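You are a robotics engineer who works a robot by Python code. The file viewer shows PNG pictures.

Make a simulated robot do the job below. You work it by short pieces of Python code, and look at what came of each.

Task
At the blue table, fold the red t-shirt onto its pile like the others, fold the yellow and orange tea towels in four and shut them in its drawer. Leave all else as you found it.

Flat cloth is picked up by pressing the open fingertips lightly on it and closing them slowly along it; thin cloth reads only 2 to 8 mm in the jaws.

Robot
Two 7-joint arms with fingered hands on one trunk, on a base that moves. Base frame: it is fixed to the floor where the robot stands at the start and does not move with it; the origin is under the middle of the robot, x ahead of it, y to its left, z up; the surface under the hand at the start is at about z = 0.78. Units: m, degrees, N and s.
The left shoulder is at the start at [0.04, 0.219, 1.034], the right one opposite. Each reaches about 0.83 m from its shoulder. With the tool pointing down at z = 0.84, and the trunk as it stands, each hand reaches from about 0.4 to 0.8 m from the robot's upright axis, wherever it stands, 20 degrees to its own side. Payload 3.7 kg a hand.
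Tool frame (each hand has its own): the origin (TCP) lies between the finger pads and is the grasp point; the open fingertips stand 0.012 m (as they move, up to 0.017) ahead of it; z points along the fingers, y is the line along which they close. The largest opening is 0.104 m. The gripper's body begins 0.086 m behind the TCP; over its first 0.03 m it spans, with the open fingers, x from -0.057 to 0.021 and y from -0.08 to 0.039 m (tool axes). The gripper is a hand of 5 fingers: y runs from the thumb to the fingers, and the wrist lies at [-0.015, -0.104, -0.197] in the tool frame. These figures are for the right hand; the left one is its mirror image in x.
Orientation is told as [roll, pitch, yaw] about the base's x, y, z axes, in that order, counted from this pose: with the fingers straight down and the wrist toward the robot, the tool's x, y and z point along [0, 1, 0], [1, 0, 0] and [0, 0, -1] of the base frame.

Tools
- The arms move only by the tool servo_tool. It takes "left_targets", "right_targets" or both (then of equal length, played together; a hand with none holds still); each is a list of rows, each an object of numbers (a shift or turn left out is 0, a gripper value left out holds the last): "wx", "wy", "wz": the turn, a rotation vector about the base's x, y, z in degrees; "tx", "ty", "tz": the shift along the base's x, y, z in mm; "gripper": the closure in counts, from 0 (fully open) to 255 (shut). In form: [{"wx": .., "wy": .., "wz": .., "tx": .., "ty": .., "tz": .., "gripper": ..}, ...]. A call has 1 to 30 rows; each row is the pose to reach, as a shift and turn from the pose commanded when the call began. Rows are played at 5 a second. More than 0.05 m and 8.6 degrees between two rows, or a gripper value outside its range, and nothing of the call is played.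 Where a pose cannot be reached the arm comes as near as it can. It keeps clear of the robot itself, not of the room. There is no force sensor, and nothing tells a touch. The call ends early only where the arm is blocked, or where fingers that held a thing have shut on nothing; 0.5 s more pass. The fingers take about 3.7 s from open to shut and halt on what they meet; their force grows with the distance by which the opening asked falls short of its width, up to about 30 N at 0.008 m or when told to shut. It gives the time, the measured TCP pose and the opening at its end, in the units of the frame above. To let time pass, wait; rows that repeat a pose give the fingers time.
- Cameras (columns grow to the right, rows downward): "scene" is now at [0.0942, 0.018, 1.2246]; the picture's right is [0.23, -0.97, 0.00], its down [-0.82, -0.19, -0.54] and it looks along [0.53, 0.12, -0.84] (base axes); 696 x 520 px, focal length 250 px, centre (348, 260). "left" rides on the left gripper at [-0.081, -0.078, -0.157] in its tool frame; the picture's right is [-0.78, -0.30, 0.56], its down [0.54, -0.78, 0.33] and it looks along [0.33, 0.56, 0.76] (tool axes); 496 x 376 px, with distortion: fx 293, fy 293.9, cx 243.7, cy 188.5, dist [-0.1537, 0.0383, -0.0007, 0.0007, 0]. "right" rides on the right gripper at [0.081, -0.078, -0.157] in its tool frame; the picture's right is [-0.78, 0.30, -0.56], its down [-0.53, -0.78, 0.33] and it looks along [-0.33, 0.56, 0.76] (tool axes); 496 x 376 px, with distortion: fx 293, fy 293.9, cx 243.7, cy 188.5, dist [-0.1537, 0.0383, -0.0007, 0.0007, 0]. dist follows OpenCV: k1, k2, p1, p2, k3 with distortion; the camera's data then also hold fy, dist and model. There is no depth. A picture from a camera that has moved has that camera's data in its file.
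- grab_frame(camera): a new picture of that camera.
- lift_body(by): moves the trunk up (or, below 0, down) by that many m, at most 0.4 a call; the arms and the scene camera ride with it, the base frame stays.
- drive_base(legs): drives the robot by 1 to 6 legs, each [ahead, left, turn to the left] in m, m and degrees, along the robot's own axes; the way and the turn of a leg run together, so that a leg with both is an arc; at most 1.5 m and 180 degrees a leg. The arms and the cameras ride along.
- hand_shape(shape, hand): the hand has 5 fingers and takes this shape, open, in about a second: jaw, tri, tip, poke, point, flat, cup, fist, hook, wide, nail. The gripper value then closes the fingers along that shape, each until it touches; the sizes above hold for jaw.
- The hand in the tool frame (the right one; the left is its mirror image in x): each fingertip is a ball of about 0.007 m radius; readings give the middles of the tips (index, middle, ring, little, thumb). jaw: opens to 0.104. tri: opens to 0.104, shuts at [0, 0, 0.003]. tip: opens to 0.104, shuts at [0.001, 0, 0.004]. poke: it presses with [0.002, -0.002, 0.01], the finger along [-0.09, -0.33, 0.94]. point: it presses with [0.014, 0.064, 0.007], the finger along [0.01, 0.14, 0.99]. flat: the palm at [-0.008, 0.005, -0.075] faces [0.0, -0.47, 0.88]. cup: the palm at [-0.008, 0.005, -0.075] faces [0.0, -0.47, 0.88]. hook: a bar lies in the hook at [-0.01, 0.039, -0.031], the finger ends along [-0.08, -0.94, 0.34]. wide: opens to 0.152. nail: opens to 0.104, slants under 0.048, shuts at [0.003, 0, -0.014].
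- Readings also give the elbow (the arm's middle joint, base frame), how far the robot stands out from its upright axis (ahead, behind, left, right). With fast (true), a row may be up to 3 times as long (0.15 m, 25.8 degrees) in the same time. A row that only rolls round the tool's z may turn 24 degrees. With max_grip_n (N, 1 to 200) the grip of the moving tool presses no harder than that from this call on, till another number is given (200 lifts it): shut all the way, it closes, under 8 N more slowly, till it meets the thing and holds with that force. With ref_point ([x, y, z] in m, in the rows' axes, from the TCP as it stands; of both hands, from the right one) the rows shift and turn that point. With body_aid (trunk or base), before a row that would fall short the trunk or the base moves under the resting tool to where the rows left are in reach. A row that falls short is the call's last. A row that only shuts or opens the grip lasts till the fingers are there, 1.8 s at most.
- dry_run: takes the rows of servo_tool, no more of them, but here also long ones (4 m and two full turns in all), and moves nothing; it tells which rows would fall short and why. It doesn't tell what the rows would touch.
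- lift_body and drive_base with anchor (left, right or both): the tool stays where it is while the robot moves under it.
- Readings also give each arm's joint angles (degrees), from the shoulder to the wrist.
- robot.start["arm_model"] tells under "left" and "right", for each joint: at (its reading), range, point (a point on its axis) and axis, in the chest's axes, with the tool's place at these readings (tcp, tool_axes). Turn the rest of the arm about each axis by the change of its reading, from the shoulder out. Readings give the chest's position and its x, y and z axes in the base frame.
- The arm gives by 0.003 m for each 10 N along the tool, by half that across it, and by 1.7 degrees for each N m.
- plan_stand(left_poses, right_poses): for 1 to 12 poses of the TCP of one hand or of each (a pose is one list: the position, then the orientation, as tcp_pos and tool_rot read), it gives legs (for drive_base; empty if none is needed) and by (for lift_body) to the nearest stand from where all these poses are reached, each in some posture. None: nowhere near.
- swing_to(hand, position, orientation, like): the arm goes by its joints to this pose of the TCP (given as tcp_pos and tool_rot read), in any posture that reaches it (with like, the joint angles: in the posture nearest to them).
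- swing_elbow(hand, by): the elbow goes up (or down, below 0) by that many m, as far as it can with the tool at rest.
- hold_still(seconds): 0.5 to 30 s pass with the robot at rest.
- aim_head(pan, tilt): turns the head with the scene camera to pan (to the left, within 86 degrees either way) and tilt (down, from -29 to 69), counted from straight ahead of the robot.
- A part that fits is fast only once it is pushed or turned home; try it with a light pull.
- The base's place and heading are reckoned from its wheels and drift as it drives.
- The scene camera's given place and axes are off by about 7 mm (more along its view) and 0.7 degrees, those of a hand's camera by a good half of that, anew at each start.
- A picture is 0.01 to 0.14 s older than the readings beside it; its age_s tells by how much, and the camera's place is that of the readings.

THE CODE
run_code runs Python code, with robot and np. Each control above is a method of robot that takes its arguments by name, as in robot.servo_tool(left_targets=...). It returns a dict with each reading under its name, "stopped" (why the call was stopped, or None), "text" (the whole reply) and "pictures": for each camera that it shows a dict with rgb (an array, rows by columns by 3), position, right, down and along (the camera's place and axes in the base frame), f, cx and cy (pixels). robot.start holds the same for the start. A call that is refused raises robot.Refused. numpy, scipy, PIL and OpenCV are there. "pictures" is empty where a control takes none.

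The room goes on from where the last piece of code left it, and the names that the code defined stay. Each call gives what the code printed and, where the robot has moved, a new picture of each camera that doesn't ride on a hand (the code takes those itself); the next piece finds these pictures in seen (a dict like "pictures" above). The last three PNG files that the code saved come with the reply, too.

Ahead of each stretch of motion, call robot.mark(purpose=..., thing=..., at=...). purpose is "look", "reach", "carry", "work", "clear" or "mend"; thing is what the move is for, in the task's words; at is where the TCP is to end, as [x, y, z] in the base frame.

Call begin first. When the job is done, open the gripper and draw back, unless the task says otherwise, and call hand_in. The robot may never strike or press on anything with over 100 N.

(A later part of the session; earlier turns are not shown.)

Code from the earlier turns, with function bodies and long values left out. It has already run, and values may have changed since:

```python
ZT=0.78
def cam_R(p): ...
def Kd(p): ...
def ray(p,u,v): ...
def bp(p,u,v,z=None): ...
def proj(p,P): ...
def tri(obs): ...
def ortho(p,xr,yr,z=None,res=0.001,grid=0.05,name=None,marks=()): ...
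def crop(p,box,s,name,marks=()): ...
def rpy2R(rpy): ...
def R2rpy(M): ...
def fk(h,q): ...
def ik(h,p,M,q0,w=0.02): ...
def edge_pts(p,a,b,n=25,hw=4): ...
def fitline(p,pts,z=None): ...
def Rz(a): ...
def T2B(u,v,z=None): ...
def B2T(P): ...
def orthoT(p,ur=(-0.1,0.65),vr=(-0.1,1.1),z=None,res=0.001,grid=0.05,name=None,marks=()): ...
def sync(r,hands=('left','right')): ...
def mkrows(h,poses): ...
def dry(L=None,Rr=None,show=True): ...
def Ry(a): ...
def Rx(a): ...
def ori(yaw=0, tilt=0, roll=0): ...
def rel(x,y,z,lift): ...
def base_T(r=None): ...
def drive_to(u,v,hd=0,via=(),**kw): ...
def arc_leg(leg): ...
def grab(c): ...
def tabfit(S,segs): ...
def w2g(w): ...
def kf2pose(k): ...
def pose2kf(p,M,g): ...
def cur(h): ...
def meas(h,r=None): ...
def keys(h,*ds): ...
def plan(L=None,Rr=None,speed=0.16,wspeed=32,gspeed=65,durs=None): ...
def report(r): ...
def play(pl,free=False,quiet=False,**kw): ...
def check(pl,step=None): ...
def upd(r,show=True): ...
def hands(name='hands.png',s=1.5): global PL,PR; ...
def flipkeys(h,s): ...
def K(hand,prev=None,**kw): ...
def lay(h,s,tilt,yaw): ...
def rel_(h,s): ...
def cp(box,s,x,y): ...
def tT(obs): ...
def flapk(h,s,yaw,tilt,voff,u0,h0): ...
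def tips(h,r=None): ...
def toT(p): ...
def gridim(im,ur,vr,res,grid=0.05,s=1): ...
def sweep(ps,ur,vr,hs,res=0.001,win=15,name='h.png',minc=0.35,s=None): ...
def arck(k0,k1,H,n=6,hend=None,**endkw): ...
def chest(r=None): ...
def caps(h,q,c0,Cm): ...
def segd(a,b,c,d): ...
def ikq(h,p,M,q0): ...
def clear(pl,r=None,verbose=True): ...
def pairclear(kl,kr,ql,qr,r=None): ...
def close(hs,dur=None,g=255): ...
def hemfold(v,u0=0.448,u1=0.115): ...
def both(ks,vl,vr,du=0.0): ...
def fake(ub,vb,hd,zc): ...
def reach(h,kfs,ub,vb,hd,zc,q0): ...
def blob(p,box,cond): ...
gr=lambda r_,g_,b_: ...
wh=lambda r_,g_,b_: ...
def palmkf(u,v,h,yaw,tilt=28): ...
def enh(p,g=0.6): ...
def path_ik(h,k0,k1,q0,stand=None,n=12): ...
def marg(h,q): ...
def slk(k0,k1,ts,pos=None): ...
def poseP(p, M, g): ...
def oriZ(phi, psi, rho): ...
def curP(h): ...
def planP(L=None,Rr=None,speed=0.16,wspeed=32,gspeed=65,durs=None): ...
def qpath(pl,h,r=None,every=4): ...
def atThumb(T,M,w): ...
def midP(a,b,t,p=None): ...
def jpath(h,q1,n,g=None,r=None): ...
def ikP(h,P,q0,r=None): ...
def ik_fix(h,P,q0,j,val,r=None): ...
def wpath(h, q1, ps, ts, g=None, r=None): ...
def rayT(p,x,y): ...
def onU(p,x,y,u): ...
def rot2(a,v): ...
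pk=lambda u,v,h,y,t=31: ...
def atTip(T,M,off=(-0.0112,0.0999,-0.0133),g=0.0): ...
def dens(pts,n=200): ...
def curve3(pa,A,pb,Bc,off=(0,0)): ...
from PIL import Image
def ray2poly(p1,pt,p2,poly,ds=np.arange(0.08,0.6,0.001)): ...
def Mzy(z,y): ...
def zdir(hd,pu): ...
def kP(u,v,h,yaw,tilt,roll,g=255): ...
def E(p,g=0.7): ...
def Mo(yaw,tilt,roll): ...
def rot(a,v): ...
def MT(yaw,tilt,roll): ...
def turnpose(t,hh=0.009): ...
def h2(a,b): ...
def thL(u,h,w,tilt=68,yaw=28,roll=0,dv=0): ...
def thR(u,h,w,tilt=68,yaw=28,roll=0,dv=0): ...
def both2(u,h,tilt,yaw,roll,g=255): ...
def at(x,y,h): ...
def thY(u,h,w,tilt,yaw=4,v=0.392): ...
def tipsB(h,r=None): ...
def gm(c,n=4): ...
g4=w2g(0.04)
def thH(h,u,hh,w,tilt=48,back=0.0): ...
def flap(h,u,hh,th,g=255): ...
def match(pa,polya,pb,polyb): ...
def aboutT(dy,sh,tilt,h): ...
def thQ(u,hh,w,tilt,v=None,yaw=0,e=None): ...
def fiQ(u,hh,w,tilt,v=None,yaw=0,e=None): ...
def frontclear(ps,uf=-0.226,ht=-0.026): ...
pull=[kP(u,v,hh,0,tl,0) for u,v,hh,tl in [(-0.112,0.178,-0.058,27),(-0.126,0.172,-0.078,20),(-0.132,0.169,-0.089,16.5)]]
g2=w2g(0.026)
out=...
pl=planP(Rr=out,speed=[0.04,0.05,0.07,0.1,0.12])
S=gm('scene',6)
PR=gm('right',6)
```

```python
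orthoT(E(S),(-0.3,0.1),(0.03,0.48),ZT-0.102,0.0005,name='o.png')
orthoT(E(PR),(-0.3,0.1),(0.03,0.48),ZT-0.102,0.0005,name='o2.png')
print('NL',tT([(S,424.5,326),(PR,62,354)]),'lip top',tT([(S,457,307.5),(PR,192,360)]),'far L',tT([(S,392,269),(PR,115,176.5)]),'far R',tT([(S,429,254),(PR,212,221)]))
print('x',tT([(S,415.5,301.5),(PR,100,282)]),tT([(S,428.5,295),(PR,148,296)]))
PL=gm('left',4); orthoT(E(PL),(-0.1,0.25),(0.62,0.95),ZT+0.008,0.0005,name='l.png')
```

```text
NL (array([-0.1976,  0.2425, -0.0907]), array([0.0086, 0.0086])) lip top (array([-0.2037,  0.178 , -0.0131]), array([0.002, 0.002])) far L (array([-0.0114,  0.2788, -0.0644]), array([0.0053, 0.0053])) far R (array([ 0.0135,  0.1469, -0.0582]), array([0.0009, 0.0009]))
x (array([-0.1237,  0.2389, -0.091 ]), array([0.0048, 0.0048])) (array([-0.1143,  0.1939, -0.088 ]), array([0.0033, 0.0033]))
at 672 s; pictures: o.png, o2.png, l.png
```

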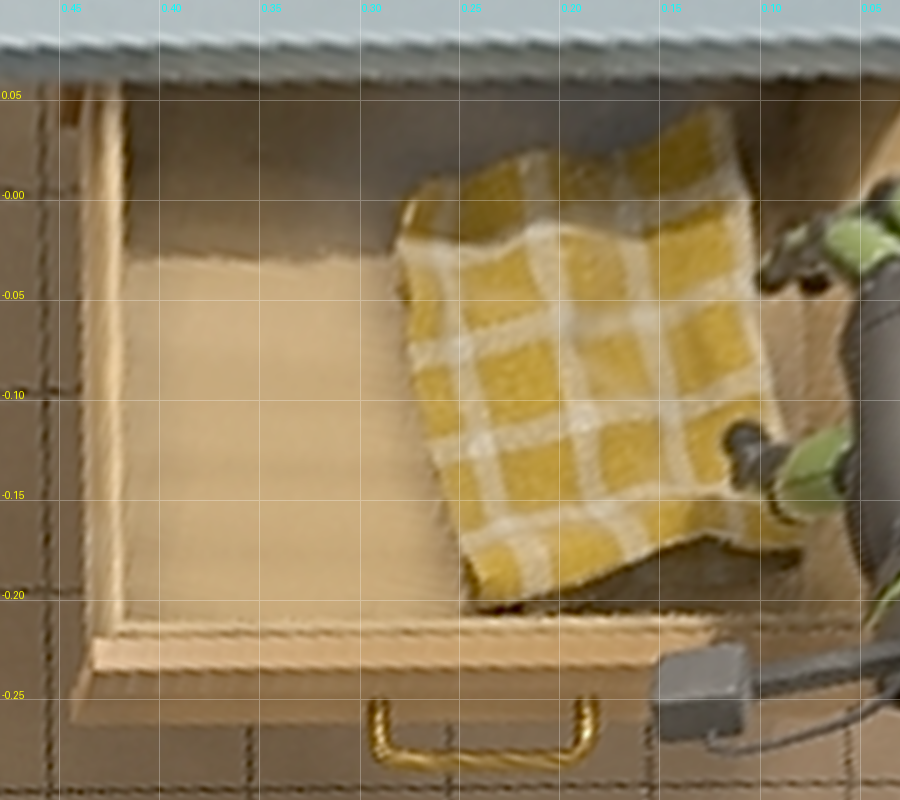

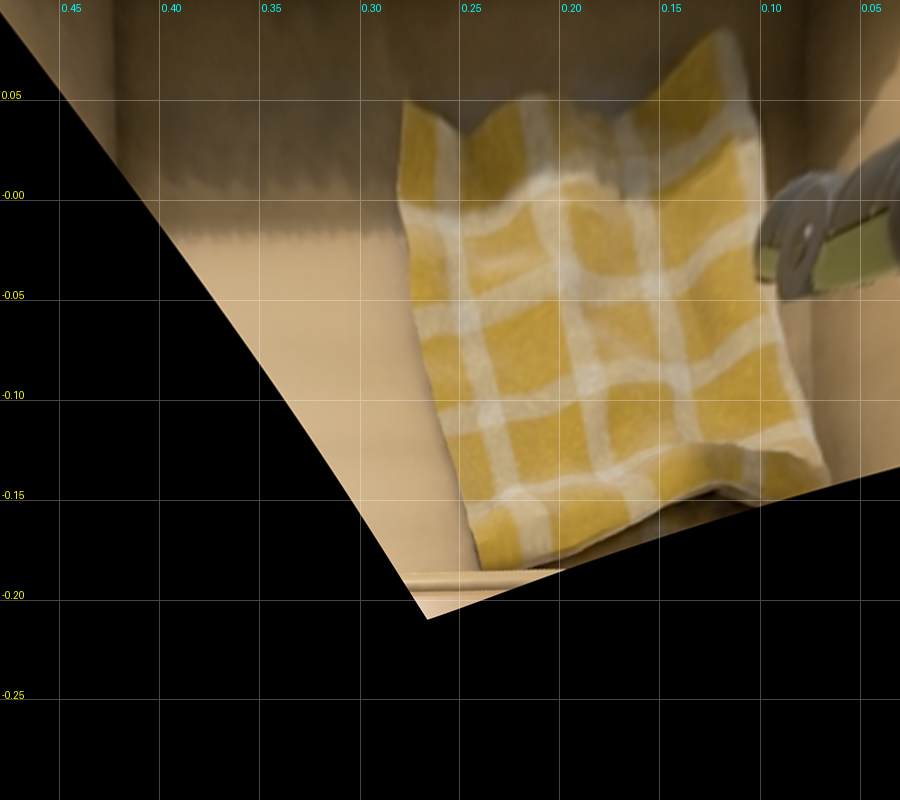

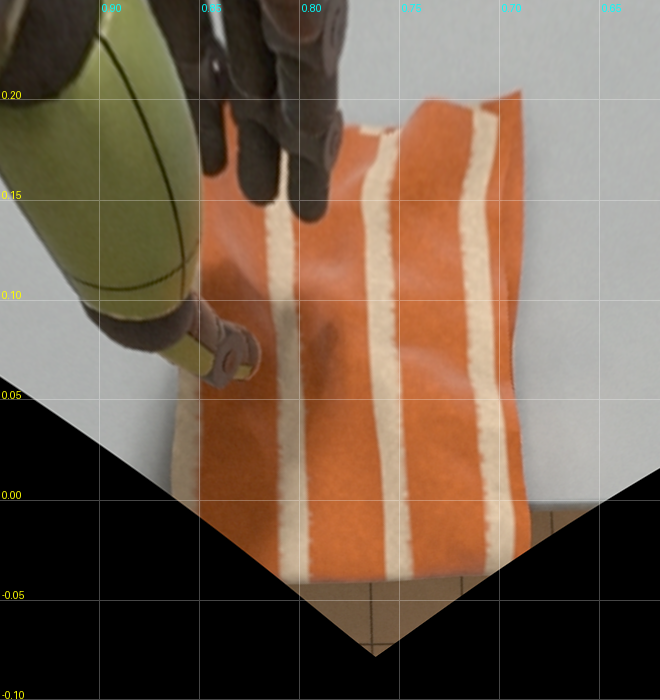

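```python
Rk=keys('right',dict(u=-0.10,v=0.183,h=-0.02,yaw=5,tilt=8,g=g4),dict(u=-0.088,h=-0.075,tilt=1.5),dict(u=-0.087,h=-0.097,tilt=0.7))
Lk=keys('left',dict(u=0.062,v=0.798,h=0.06,yaw=-20,tilt=2.5),dict(h=0.03,tilt=1.2),dict(h=0.0145,tilt=0.8))
plA=plan(L=Lk,Rr=Rk,speed=[0.13,0.1,0.04]); check(plA); clear(plA); print(frontclear(plA['right']))
Lk2=[np.array([u,v,0.0145,-20,0.8,0,g4]) for u,v in [(0.062,0.72),(0.062,0.6),(0.06,0.48),(0.055,0.41),(0.052,0.358)]]
Rk2=[np.array(x,float) for x in [(-0.083,0.167,-0.098,-5,0.7,0,g4),(-0.088,0.167,-0.045,-4,4,0,g4),(-0.11,0.175,0.01,0,20,0,w2g(0.05)),(-0.115,0.185,0.025,2,35,0,w2g(0.06)),(-0.115,0.19,0.025,3,42,0,w2g(0.07))]]
pl={'left':plA['left'][-1:]+[kf2pose(k) for k in Lk2],'right':plA['right'][-1:]+[kf2pose(k) for k in Rk2]}
check(pl)
print(pairclear(Lk2[-1],Rk2[-1],[66,-15,-81,40,43,-49,37],[-4,80,-50,120,-47,-48,123]))
```

```text
10 rows (step 1 ): ['every row is in reach']
arm-arm (np.float64(0.318), (0, 'Lupper', 'Rupper')) table (np.float64(0.047), (9, 'Rpalm')) ikerr 0.0002
[0.062, 0.064, 0.068, 0.07, 0.069, 0.071, 0.071, 0.071, 0.071, 0.071]
6 rows (step 1 ): ['every row is in reach']
(np.float64(0.117), ('cam', 'fingers'), array([ 67., -20., -82.,  33.,  39., -50.,  44.]), np.float64(0.0001), array([ -4.,  76., -49., 115., -65., -46., 130.]), np.float64(0.0001))
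at 672 s; pictures: scene
```

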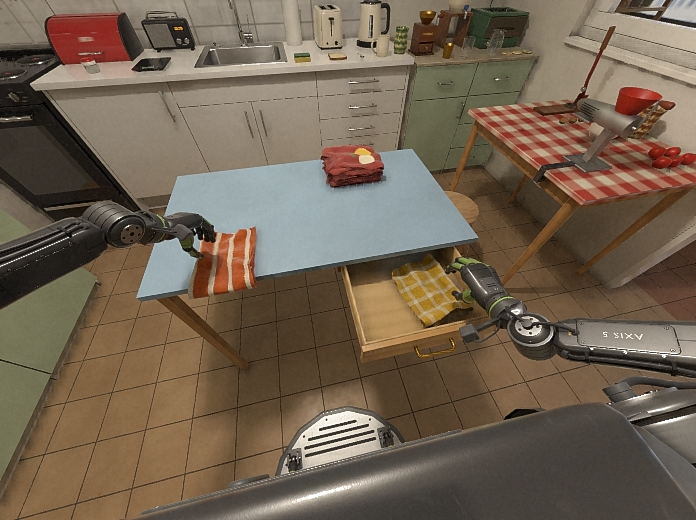

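```python
robot.mark(purpose='reach',thing='orange tea towel',at=list(plA['left'][-1][0]))
r=play(plA); print(tips('left').round(4),tips('right').round(4))
PR=gm('right',4); PL=gm('left',4)
im=Image.fromarray(np.hstack([E(PL)['rgb'],E(PR)['rgb']])); im.resize((int(im.width*1.6),int(im.height*1.6)),Image.LANCZOS).save('hands.png')
```

```text
["left joints allow a turn about the tool's z of: [0.0, -130.0]", "right joints allow a turn about the tool's z of: [180.0, -10.0]"]
t=674.5 stopped=None
 left: uvh=[0.0622 0.7969 0.0177] ytr=[-20.1   0.9  -0.2] w=0.0403 err_mm=[ 0.2 -1.1  3.2] elbow=[-0.28  0.97  1.1 ] q=[ 75  47 -98  76  72 -33  19]
 right: uvh=[-0.0867  0.1844 -0.0908] ytr=[ 5.3  0.9 -0.1] w=0.0409 err_mm=[0.3 1.4 6.2] elbow=[-0.42  0.04  1.03] q=[ 29  64 -64  95  29 -32  50]
[[0.0854 0.7824 0.014 ]
 [0.0923 0.7974 0.0142]
 [0.0975 0.8146 0.0179]
 [0.1038 0.8265 0.0301]
 [0.0361 0.8061 0.0141]] [[-0.0614  0.192  -0.0945]
 [-0.0586  0.1768 -0.0943]
 [-0.056   0.1603 -0.0905]
 [-0.0528  0.1458 -0.0781]
 [-0.1154  0.1817 -0.0945]]
at 674 s; pictures: scene, hands.png
```

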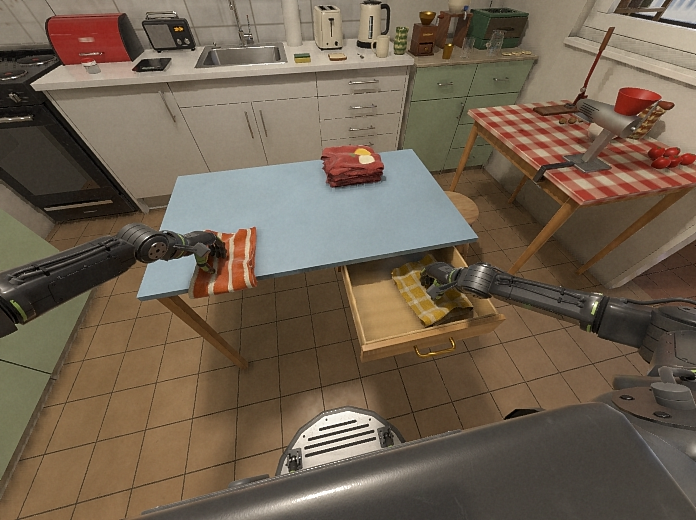

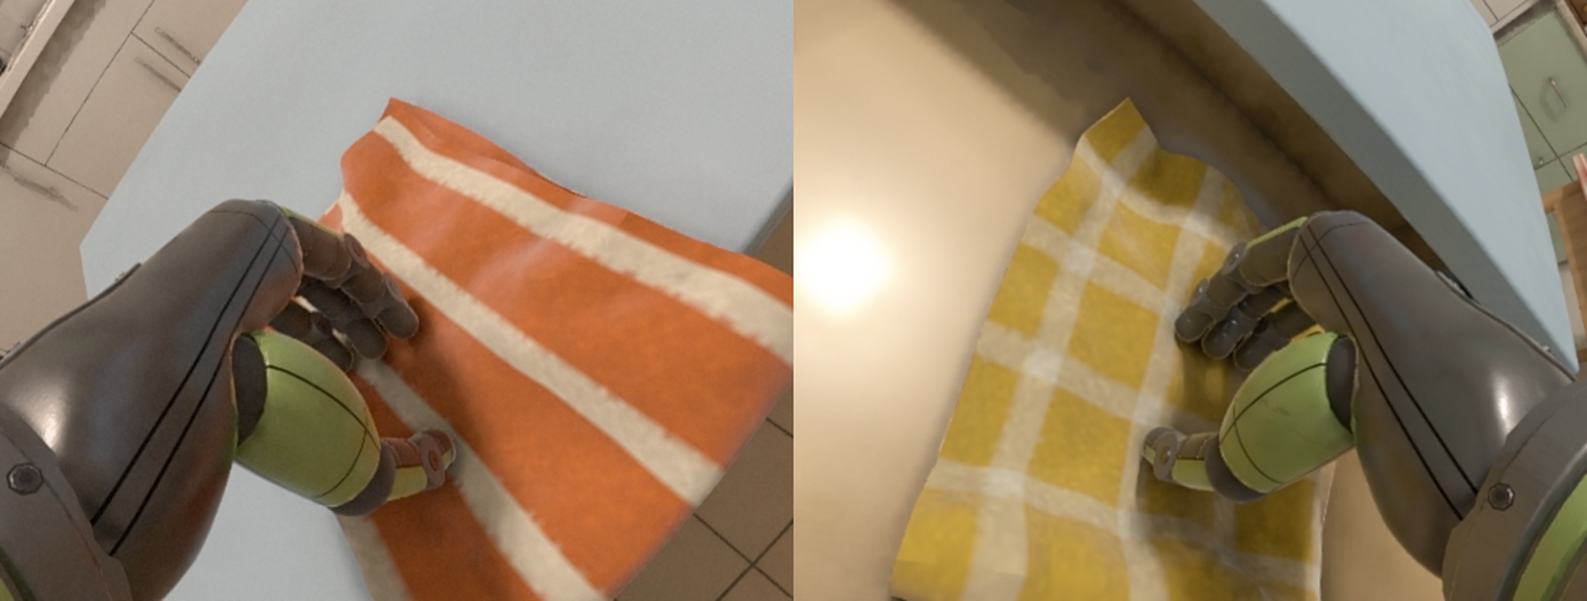

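```python
Lk2=[np.array([u,v,0.0145,-20,0.8,0,g4]) for u,v in [(0.062,0.785),(0.062,0.72),(0.062,0.64),(0.061,0.56),(0.059,0.48),(0.056,0.41)]]
Rk2=[np.array(x,float) for x in [(-0.087,0.182,-0.0945,4.5,0.7,0,g4),(-0.083,0.166,-0.0945,-5,0.7,0,g4),(-0.086,0.166,-0.05,-4,3,0,g4),(-0.105,0.172,0.005,-1,16,0,w2g(0.05)),(-0.115,0.18,0.03,1,30,0,w2g(0.06)),(-0.115,0.19,0.035,3,40,0,w2g(0.07))]]
pl=plan(L=Lk2,Rr=Rk2,durs=[0.4,1.0,0.9,0.9,0.9,1.0])
if check(pl):
    clear(pl); robot.mark(purpose='carry',thing='orange tea towel',at=list(T2B(0.052,0.358,ZT+0.0145))); r=play(pl)
print(tips('left').round(4))
S=gm('scene',6); PR=gm('right',4); PL=gm('left',4)
im=Image.fromarray(np.hstack([E(PL)['rgb'],E(PR)['rgb']])); im.resize((int(im.width*1.6),int(im.height*1.6)),Image.LANCZOS).save('hands.png')
crop(E(S,0.6),(310,190,510,360),5,'s.png')
orthoT(E(PL),(-0.15,0.25),(0.15,0.55),ZT+0.008,0.0005,name='l.png')
```

```text
26 rows (step 1 ): ['every row is in reach']
arm-arm (np.float64(0.155), (25, 'Lcam', 'Rfingers')) table (np.float64(0.045), (6, 'Rpalm')) ikerr 0.0003
["left joints allow a turn about the tool's z of: [40.0, -30.0]", "right joints allow a turn about the tool's z of: [150.0, -50.0]"]
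t=680.2 stopped=None
 left: uvh=[0.0566 0.4095 0.0173] ytr=[-20.    0.9   0.1] w=0.0406 err_mm=[ 0.6 -0.5  2.8] elbow=[-0.2   0.7   1.06] q=[ 72  -7 -94  50  47 -50  53]
 right: uvh=[-0.1162  0.1905  0.035 ] ytr=[ 3.  40.1  0.1] w=0.0696 err_mm=[-1.2  0.5 -0. ] elbow=[-0.49  0.01  1.08] q=[ -4  78 -47 118 -60 -45 128]
[[0.0798 0.3951 0.0136]
 [0.0861 0.411  0.0134]
 [0.0918 0.4273 0.0177]
 [0.098  0.4392 0.0299]
 [0.0304 0.4187 0.0137]]
at 680 s; pictures: scene, hands.png, s.png, l.png
```

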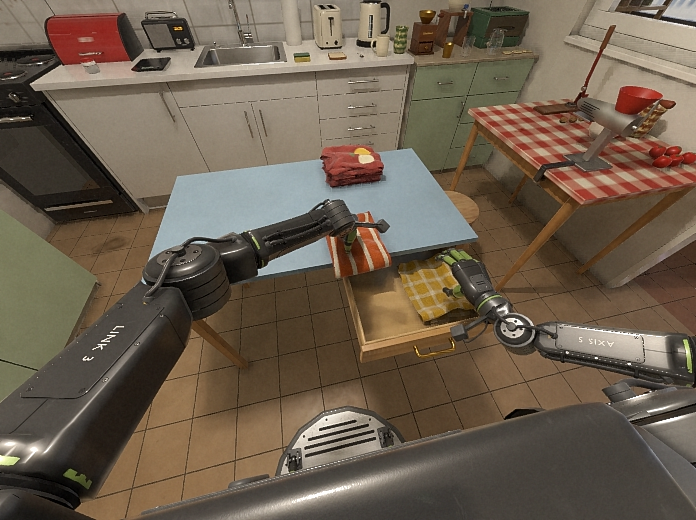

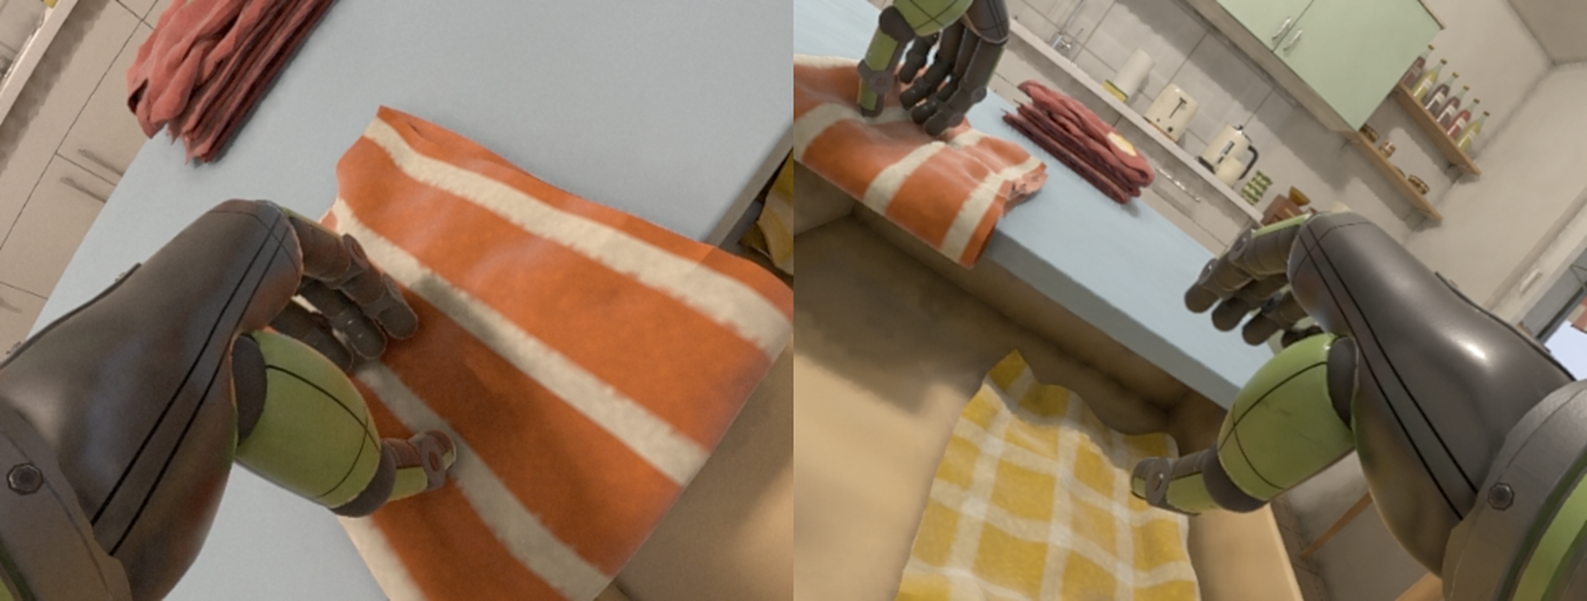

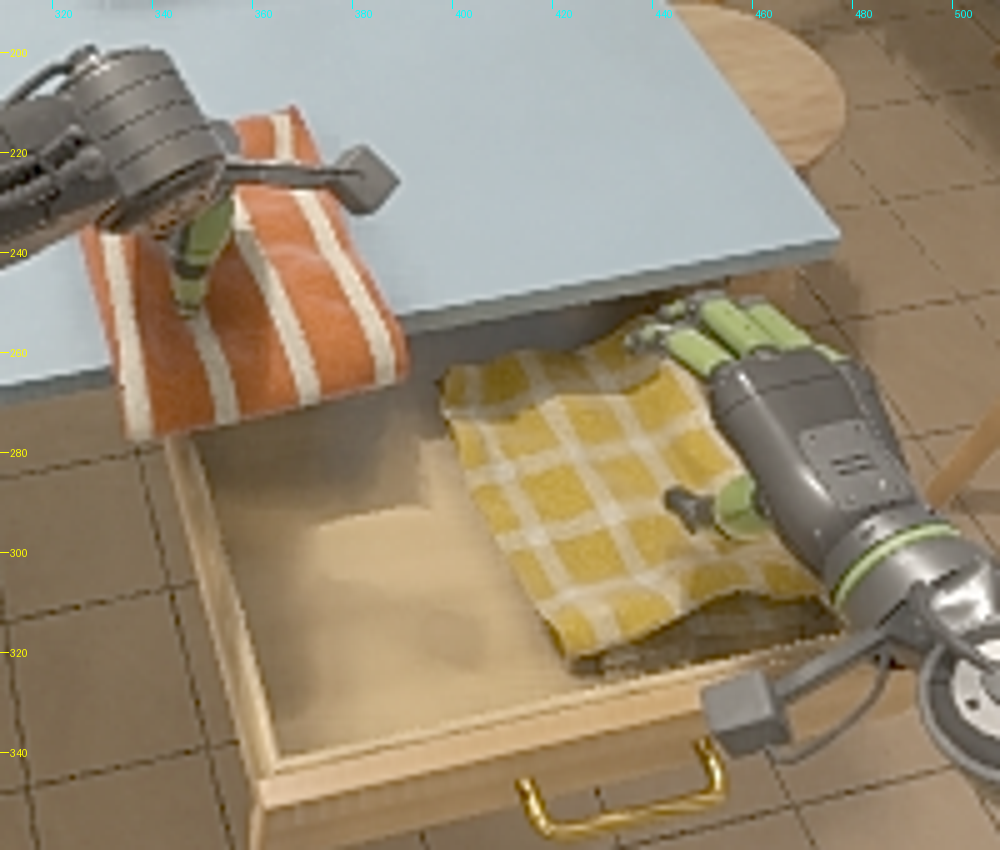

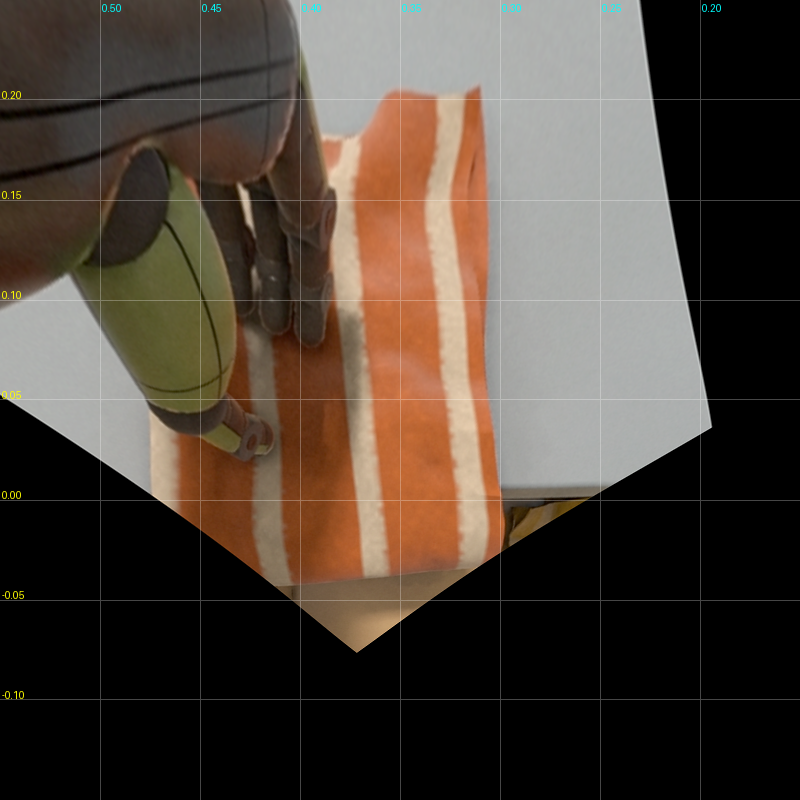

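```python
orthoT(E(S),(-0.3,0.1),(0.03,0.5),ZT-0.102,0.0005,name='o.png')
print('orange near L',B2T(bp(S,335.5,277.5,ZT+0.0)).round(3),'near R',B2T(bp(S,391,265,ZT-0.005)).round(3),'left side',B2T(bp(S,326,240,ZT+0.015)).round(3),B2T(bp(S,333,262,ZT+0.015)).round(3))
print('tri near R',tT([(S,390.5,265),(PR,111,167)]),'stripe',tT([(S,371.5,270.5),(PR,51,130)]),tT([(S,387,266.5),(PR,99,160)]))
print('left wall inner top',[B2T(bp(S,x,y,ZT-0.033)).round(3) for x,y in [(347,276),(364.5,342)]],'front',[B2T(bp(S,x,y,ZT-0.033)).round(3) for x,y in [(364.5,342),(450,321.5)]])
```

```text
orange near L [-0.054  0.469  0.78 ] near R [-0.041  0.303  0.775] left side [0.077 0.474 0.795] [-0.01   0.468  0.795]
tri near R (array([-0.0314,  0.2972, -0.0153]), array([0.0035, 0.0035])) stripe (array([-0.0364,  0.3566, -0.0169]), array([0.0046, 0.0046])) (array([-0.0344,  0.3089, -0.0151]), array([0.0038, 0.0038]))
left wall inner top [array([-0.033,  0.432,  0.747]), array([-0.235,  0.431,  0.747])] front [array([-0.235,  0.431,  0.747]), array([-0.229,  0.2  ,  0.747])]
at 680 s; pictures: o.png
```

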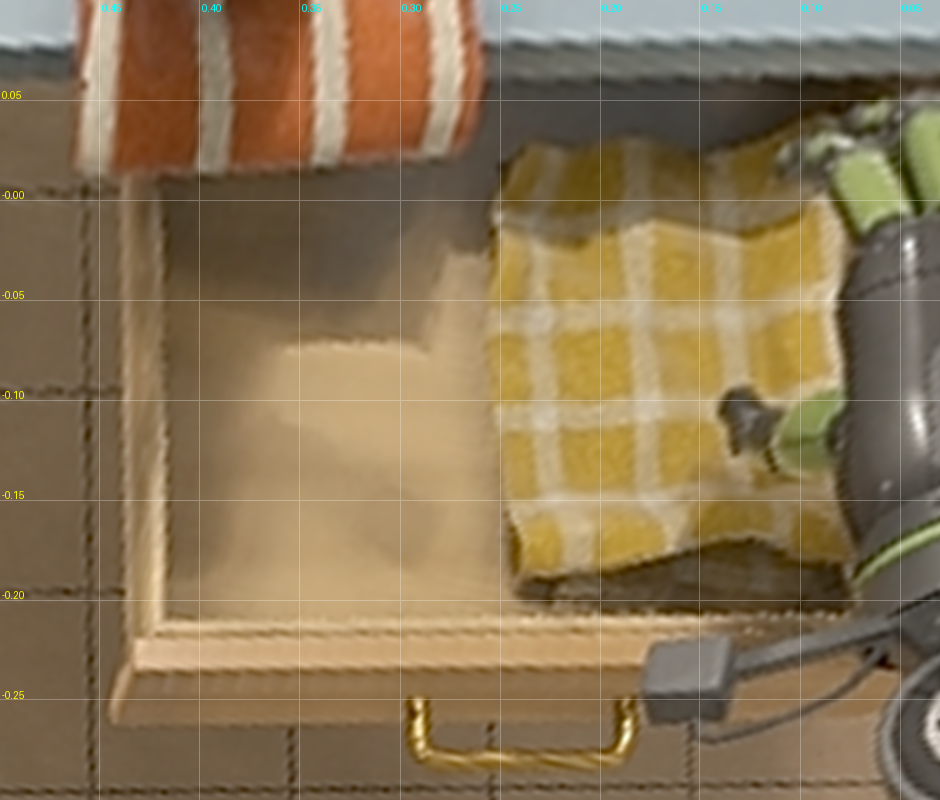

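```python
Lk=keys('left',dict(u=0.0495,v=0.3565,yaw=-23))
Rk=keys('right',dict(u=-0.118,v=0.215,h=0.03,yaw=4,tilt=44,g=w2g(0.078)))
pl=plan(L=Lk,Rr=Rk,durs=[1.1])
if check(pl):
    clear(pl); r=play(pl)
print(tips('left').round(4))
S=gm('scene',6); PR=gm('right',4); PL=gm('left',4)
crop(E(S,0.6),(310,190,510,360),5,'s.png')
orthoT(E(PL),(-0.15,0.25),(0.15,0.55),ZT+0.008,0.0005,name='l.png')
crop(E(PR,0.6),(0,0,300,250),3,'r.png')
```

```text
6 rows (step 1 ): ['every row is in reach']
arm-arm (np.float64(0.101), (5, 'Lcam', 'Rfingers')) table (np.float64(0.054), (2, 'Lpalm')) ikerr 0.0002
["left joints allow a turn about the tool's z of: [20.0, -10.0]", "right joints allow a turn about the tool's z of: [150.0, -70.0]"]
t=681.9 stopped=None
 left: uvh=[0.05   0.3556 0.0168] ytr=[-22.9   1.    0. ] w=0.0418 err_mm=[ 0.5 -0.9  2.3] elbow=[-0.22  0.64  1.06] q=[ 71 -18 -92  36  49 -48  46]
 right: uvh=[-0.1185  0.2157  0.0297] ytr=[ 3.8 44.   0.2] w=0.0783 err_mm=[-0.5  0.7 -0.3] elbow=[-0.5   0.02  1.05] q=[ -5  73 -48 118 -66 -48 127]
[[0.0736 0.3396 0.0132]
 [0.0786 0.3552 0.0132]
 [0.0861 0.3717 0.0172]
 [0.0929 0.3832 0.0294]
 [0.0243 0.3662 0.0131]]
at 682 s; pictures: scene, s.png, l.png, r.png
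```

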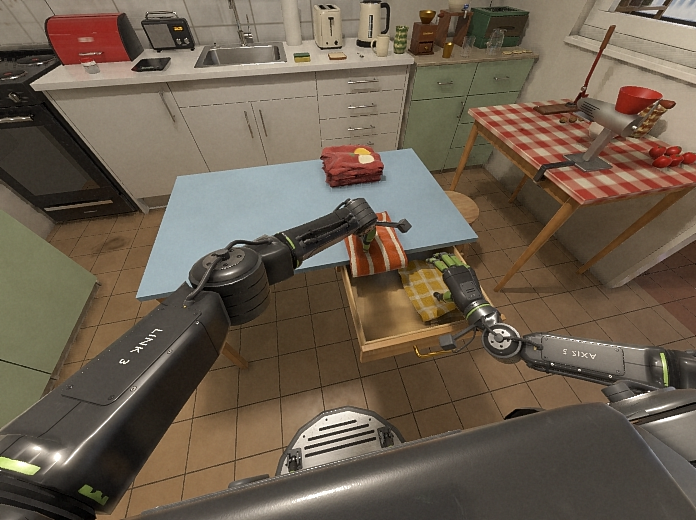

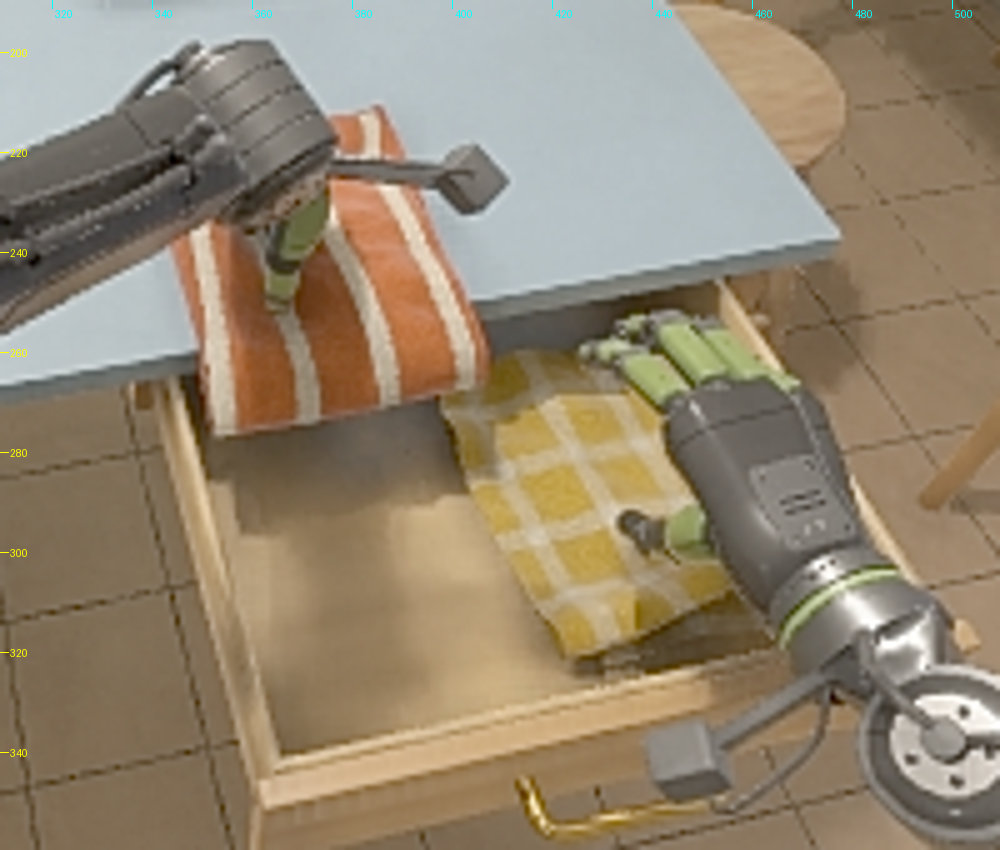

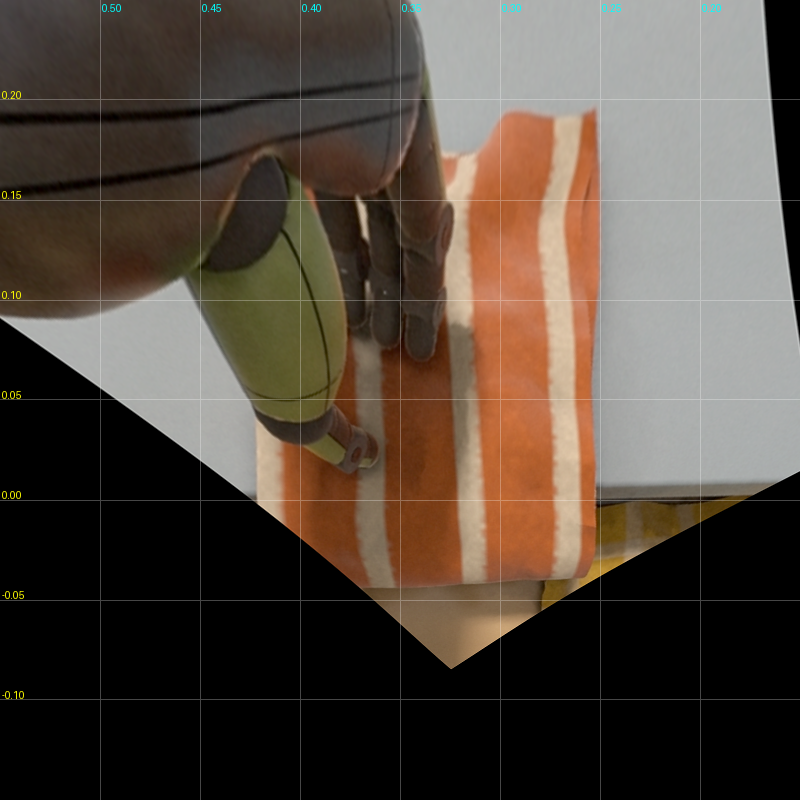

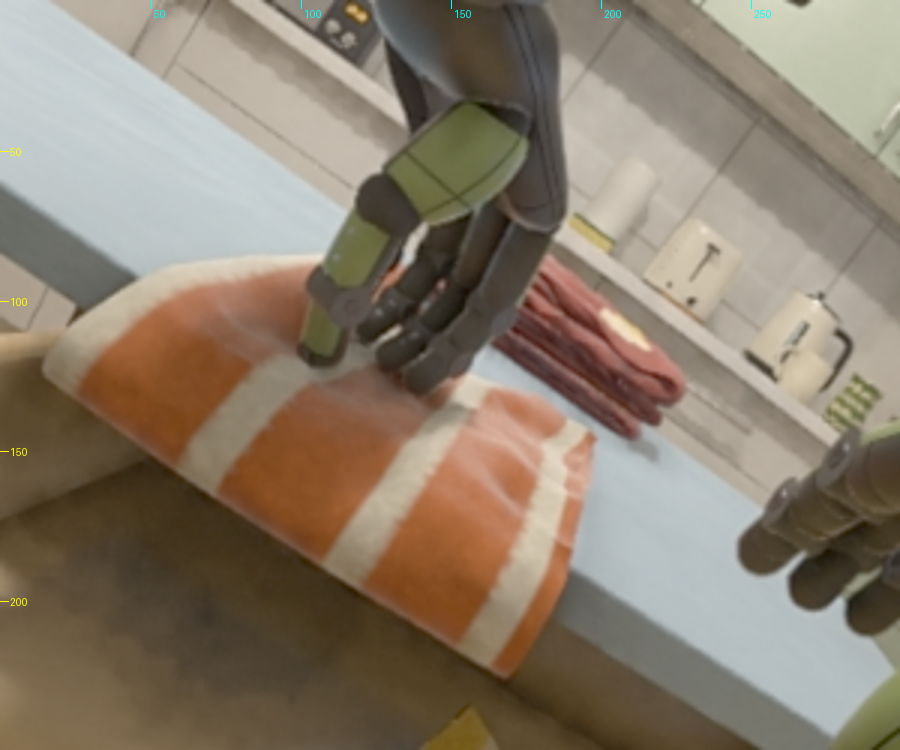

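```python
print('near R',tT([(S,405.5,267),(PR,168,225)]),'near L',tT([(S,353,276.5),(PR,15,124)]),'mid',tT([(S,371,274),(PR,65,160)]),tT([(S,387.3,270.7),(PR,114,191)]))
vY=0.334
Lk=[kP(0.048,0.365,0.06,-23,3,0,g4),kP(0.02,0.48,0.12,-21,14,0,w2g(0.06)),kP(-0.045,0.64,0.16,-15,30,0,w2g(0.085)),kP(-0.09,0.76,0.17,-8,42,0,0)]
Rk=[kP(-0.116,0.228,0.029,4,45,0,w2g(0.08)),kP(-0.10,0.28,0.022,4,47,0,w2g(0.084)),thQ(-0.098,-0.03,0.086,49,v=0.325,yaw=3),thQ(-0.08,-0.04,0.088,49,yaw=2)]
pl=planP(L=Lk,Rr=Rk,speed=[0.1,0.17,0.19,0.16]); print(frontclear(pl['right']))
if check(pl):
    clear(pl); robot.mark(purpose='reach',thing='orange tea towel',at=list(T2B(0.0,vY,ZT+0.015))); r=play(pl)
print(tips('right').round(3))
S=gm('scene',6); PR=gm('right',6)
crop(E(S,0.6),(320,190,480,340),6,'s.png'); crop(E(PR,0.55),(40,60,380,340),3,'r.png')
```

```text
near R (array([-0.0428,  0.253 , -0.0254]), array([0.0023, 0.0023])) near L (array([-0.0378,  0.4126, -0.0292]), array([0.0042, 0.0042])) mid (array([-0.0416,  0.3589, -0.0286]), array([0.0037, 0.0037])) (array([-0.0426,  0.3094, -0.0265]), array([0.003, 0.003]))
[0.045, 0.044, 0.044, 0.045, 0.046, 0.047, 0.049, 0.052, 0.055, 0.051, 0.047, 0.044, 0.04, 0.038, 0.036]
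15 rows (step 1 ): ['every row is in reach']
arm-arm (np.float64(0.108), (0, 'Lcam', 'Rfingers')) table (np.float64(0.071), (0, 'Lpalm')) ikerr 0.0002
["left joints allow a turn about the tool's z of: [40.0, -60.0]", "right joints allow a turn about the tool's z of: [130.0, -120.0]"]
t=685.5 stopped=None
 left: uvh=[-0.0906  0.7597  0.17  ] ytr=[-8.1 41.9 -0.2] w=0.0974 err_mm=[-0.6 -0.3 -0. ] elbow=[-0.42  1.06  1.11] q=[ 63  76 -96 140 -26 -58 101]
 right: uvh=[-4.940e-02  3.363e-01 -2.000e-04] ytr=[ 2.5 48.9 -0.3] w=0.0873 err_mm=[-1.3  1.2 -0. ] elbow=[-0.46  0.11  0.92] q=[  8  44 -52 105 -66 -47 106]
[[-0.014  0.344  0.035]
 [-0.012  0.328  0.036]
 [-0.014  0.31   0.038]
 [-0.026  0.296  0.049]
 [-0.082  0.335 -0.041]]
at 691 s; pictures: scene, s.png, r.png
```

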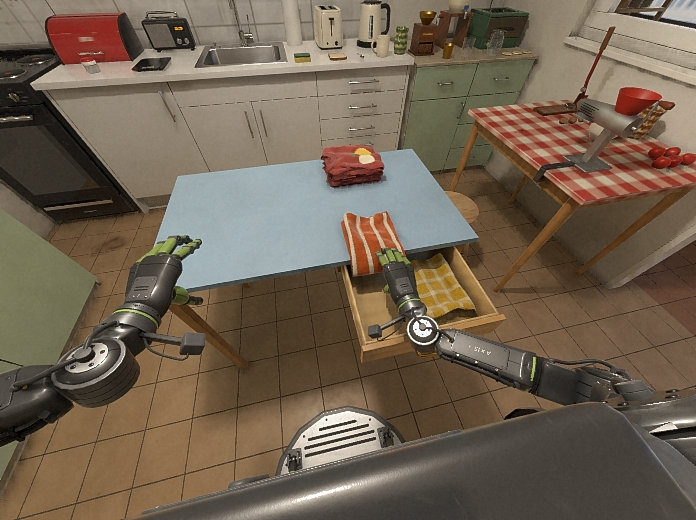

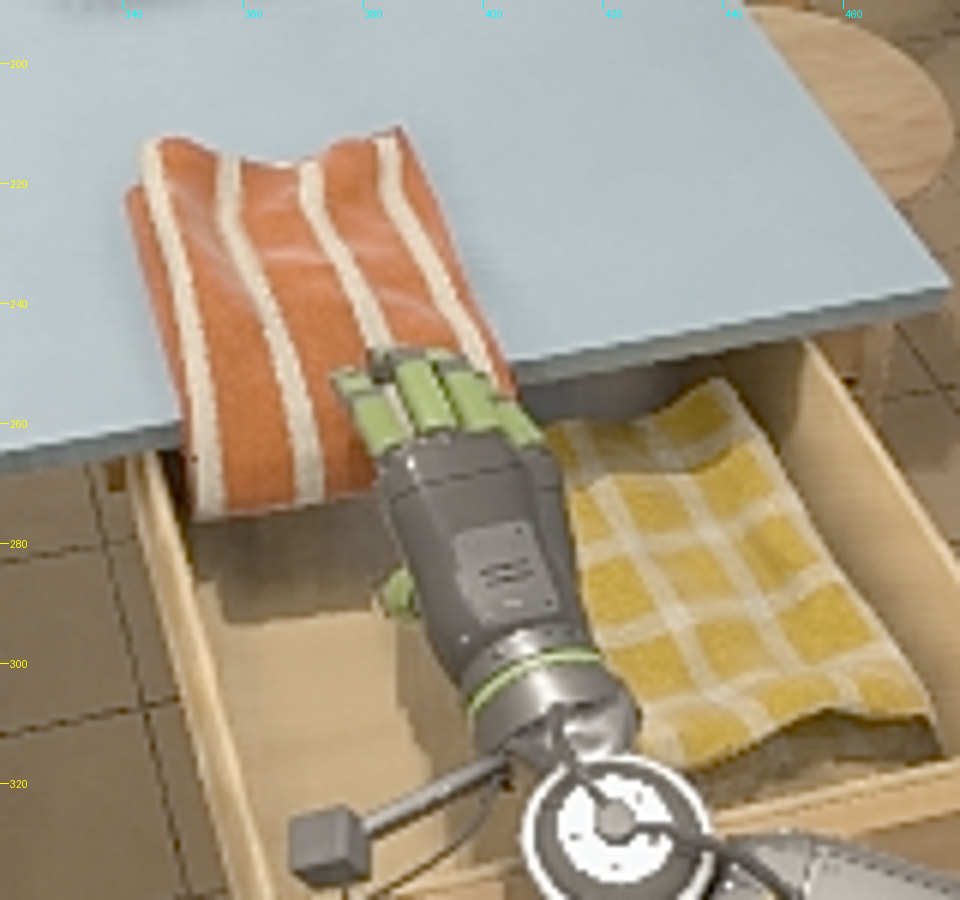

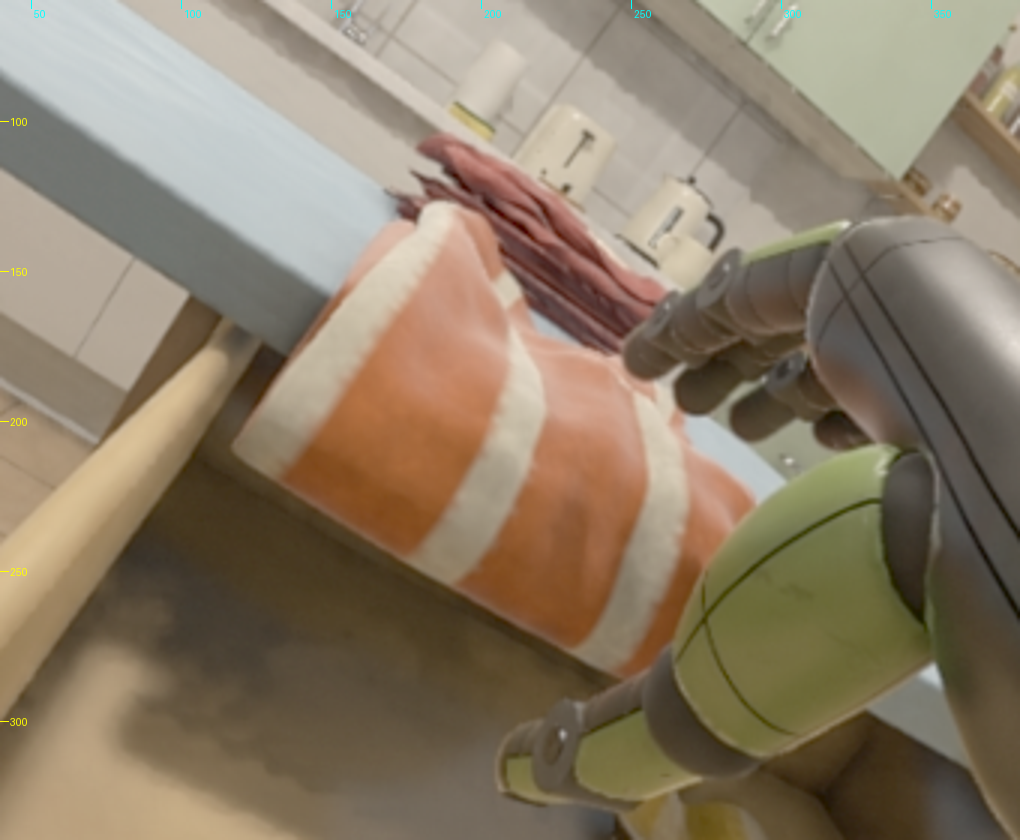

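```python
for px in [(117,209),(186,251),(241,282)]:
    print(px,[onU(PR,*px,u).tolist() for u in (-0.045,-0.035,-0.025)])
print(tT([(S,352,276),(PR,118,208)]),tT([(S,371,273.5),(PR,185,250)]))
print('far L top',tT([(S,344.5,212.5),(PR,187,127)]),'far L low',tT([(S,340,221.5),(PR,171,134)]))
grip=[thQ(-0.055,-0.045,0.088,49,yaw=2),thQ(-0.022,-0.042,0.082,49,yaw=2),thQ(-0.016,-0.018,0.048,50,yaw=2),fiQ(0.013,0.0155,0.028,50,yaw=2),fiQ(0.0105,0.018,0.008,50,yaw=2),fiQ(0.009,0.02,0.0,50,yaw=2)]
pl=planP(Rr=grip[:3],speed=[0.06,0.06,0.05]); print(frontclear(pl['right'])); check(pl)
```

```text
(117, 209) [[-0.045, 0.414, -0.029], [-0.035, 0.414, -0.033], [-0.025, 0.414, -0.037]]
(186, 251) [[-0.045, 0.363, -0.03], [-0.035, 0.36, -0.034], [-0.025, 0.358, -0.038]]
(241, 282) [[-0.045, 0.318, -0.029], [-0.035, 0.312, -0.033], [-0.025, 0.307, -0.037]]
(array([-0.0358,  0.4167, -0.0328]), array([0.0029, 0.0029])) (array([-0.0406,  0.3628, -0.0312]), array([0., 0.]))
far L top (array([0.1704, 0.4001, 0.0306]), array([0.0011, 0.0011])) far L low (array([0.1525, 0.4153, 0.0117]), array([0.0026, 0.0026]))
[0.033, 0.031, 0.031, 0.032, 0.034, 0.035, 0.036, 0.037, 0.038, 0.039, 0.04, 0.04]
12 rows (step 1 ): ['every row is in reach']
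at 693 s; pictures: scene
```

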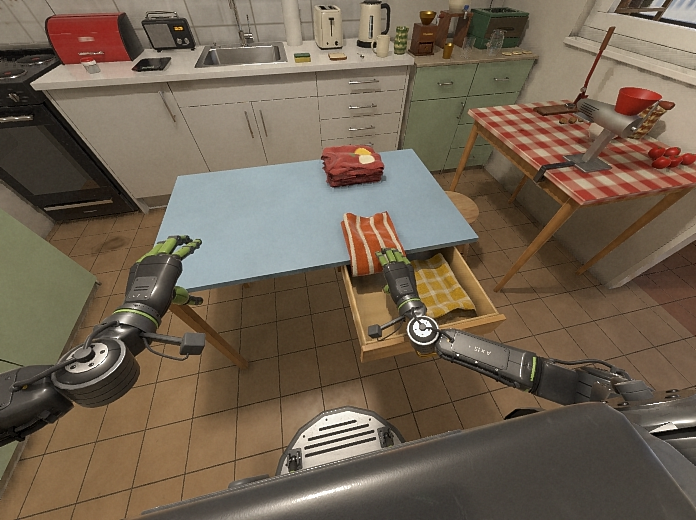

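```python
grip[:3]=[thQ(-0.056,-0.05,0.094,49,yaw=2),thQ(-0.022,-0.047,0.088,49,yaw=2),thQ(-0.017,-0.019,0.05,50,yaw=2)]
pl=planP(Rr=grip[:3],speed=[0.06,0.06,0.05]); print(frontclear(pl['right']))
if check(pl): r=play(pl)
print(tips('right').round(3))
S=gm('scene',4); PR=gm('right',6); crop(E(PR,0.55),(40,60,380,340),3,'r.png'); crop(E(S,0.6),(320,190,480,340),6,'s.png')
```

```text
[0.032, 0.029, 0.028, 0.029, 0.032, 0.033, 0.033, 0.035, 0.036, 0.037, 0.039, 0.04, 0.04]
13 rows (step 1 ): ['every row is in reach']
["right joints allow a turn about the tool's z of: [130.0, -300.0]"]
t=699.0 stopped=None
 left: uvh=[-0.0903  0.7593  0.1701] ytr=[-8.1 41.8 -0.2] w=0.0971 err_mm=[-0.3 -0.7  0.1] elbow=[-0.42  1.06  1.11] q=[ 63  76 -96 140 -26 -58 101]
 right: uvh=[0.0014 0.3355 0.0067] ytr=[ 1.7 49.9  0. ] w=0.0438 err_mm=[-0.6  0.9 -0.1] elbow=[-0.43  0.12  0.92] q=[ 14  40 -52  98 -63 -44 106]
[[ 0.024  0.343  0.026]
 [ 0.024  0.325  0.027]
 [ 0.021  0.308  0.027]
 [ 0.013  0.293  0.038]
 [-0.013  0.336 -0.015]]
at 704 s; pictures: scene, r.png, s.png
```

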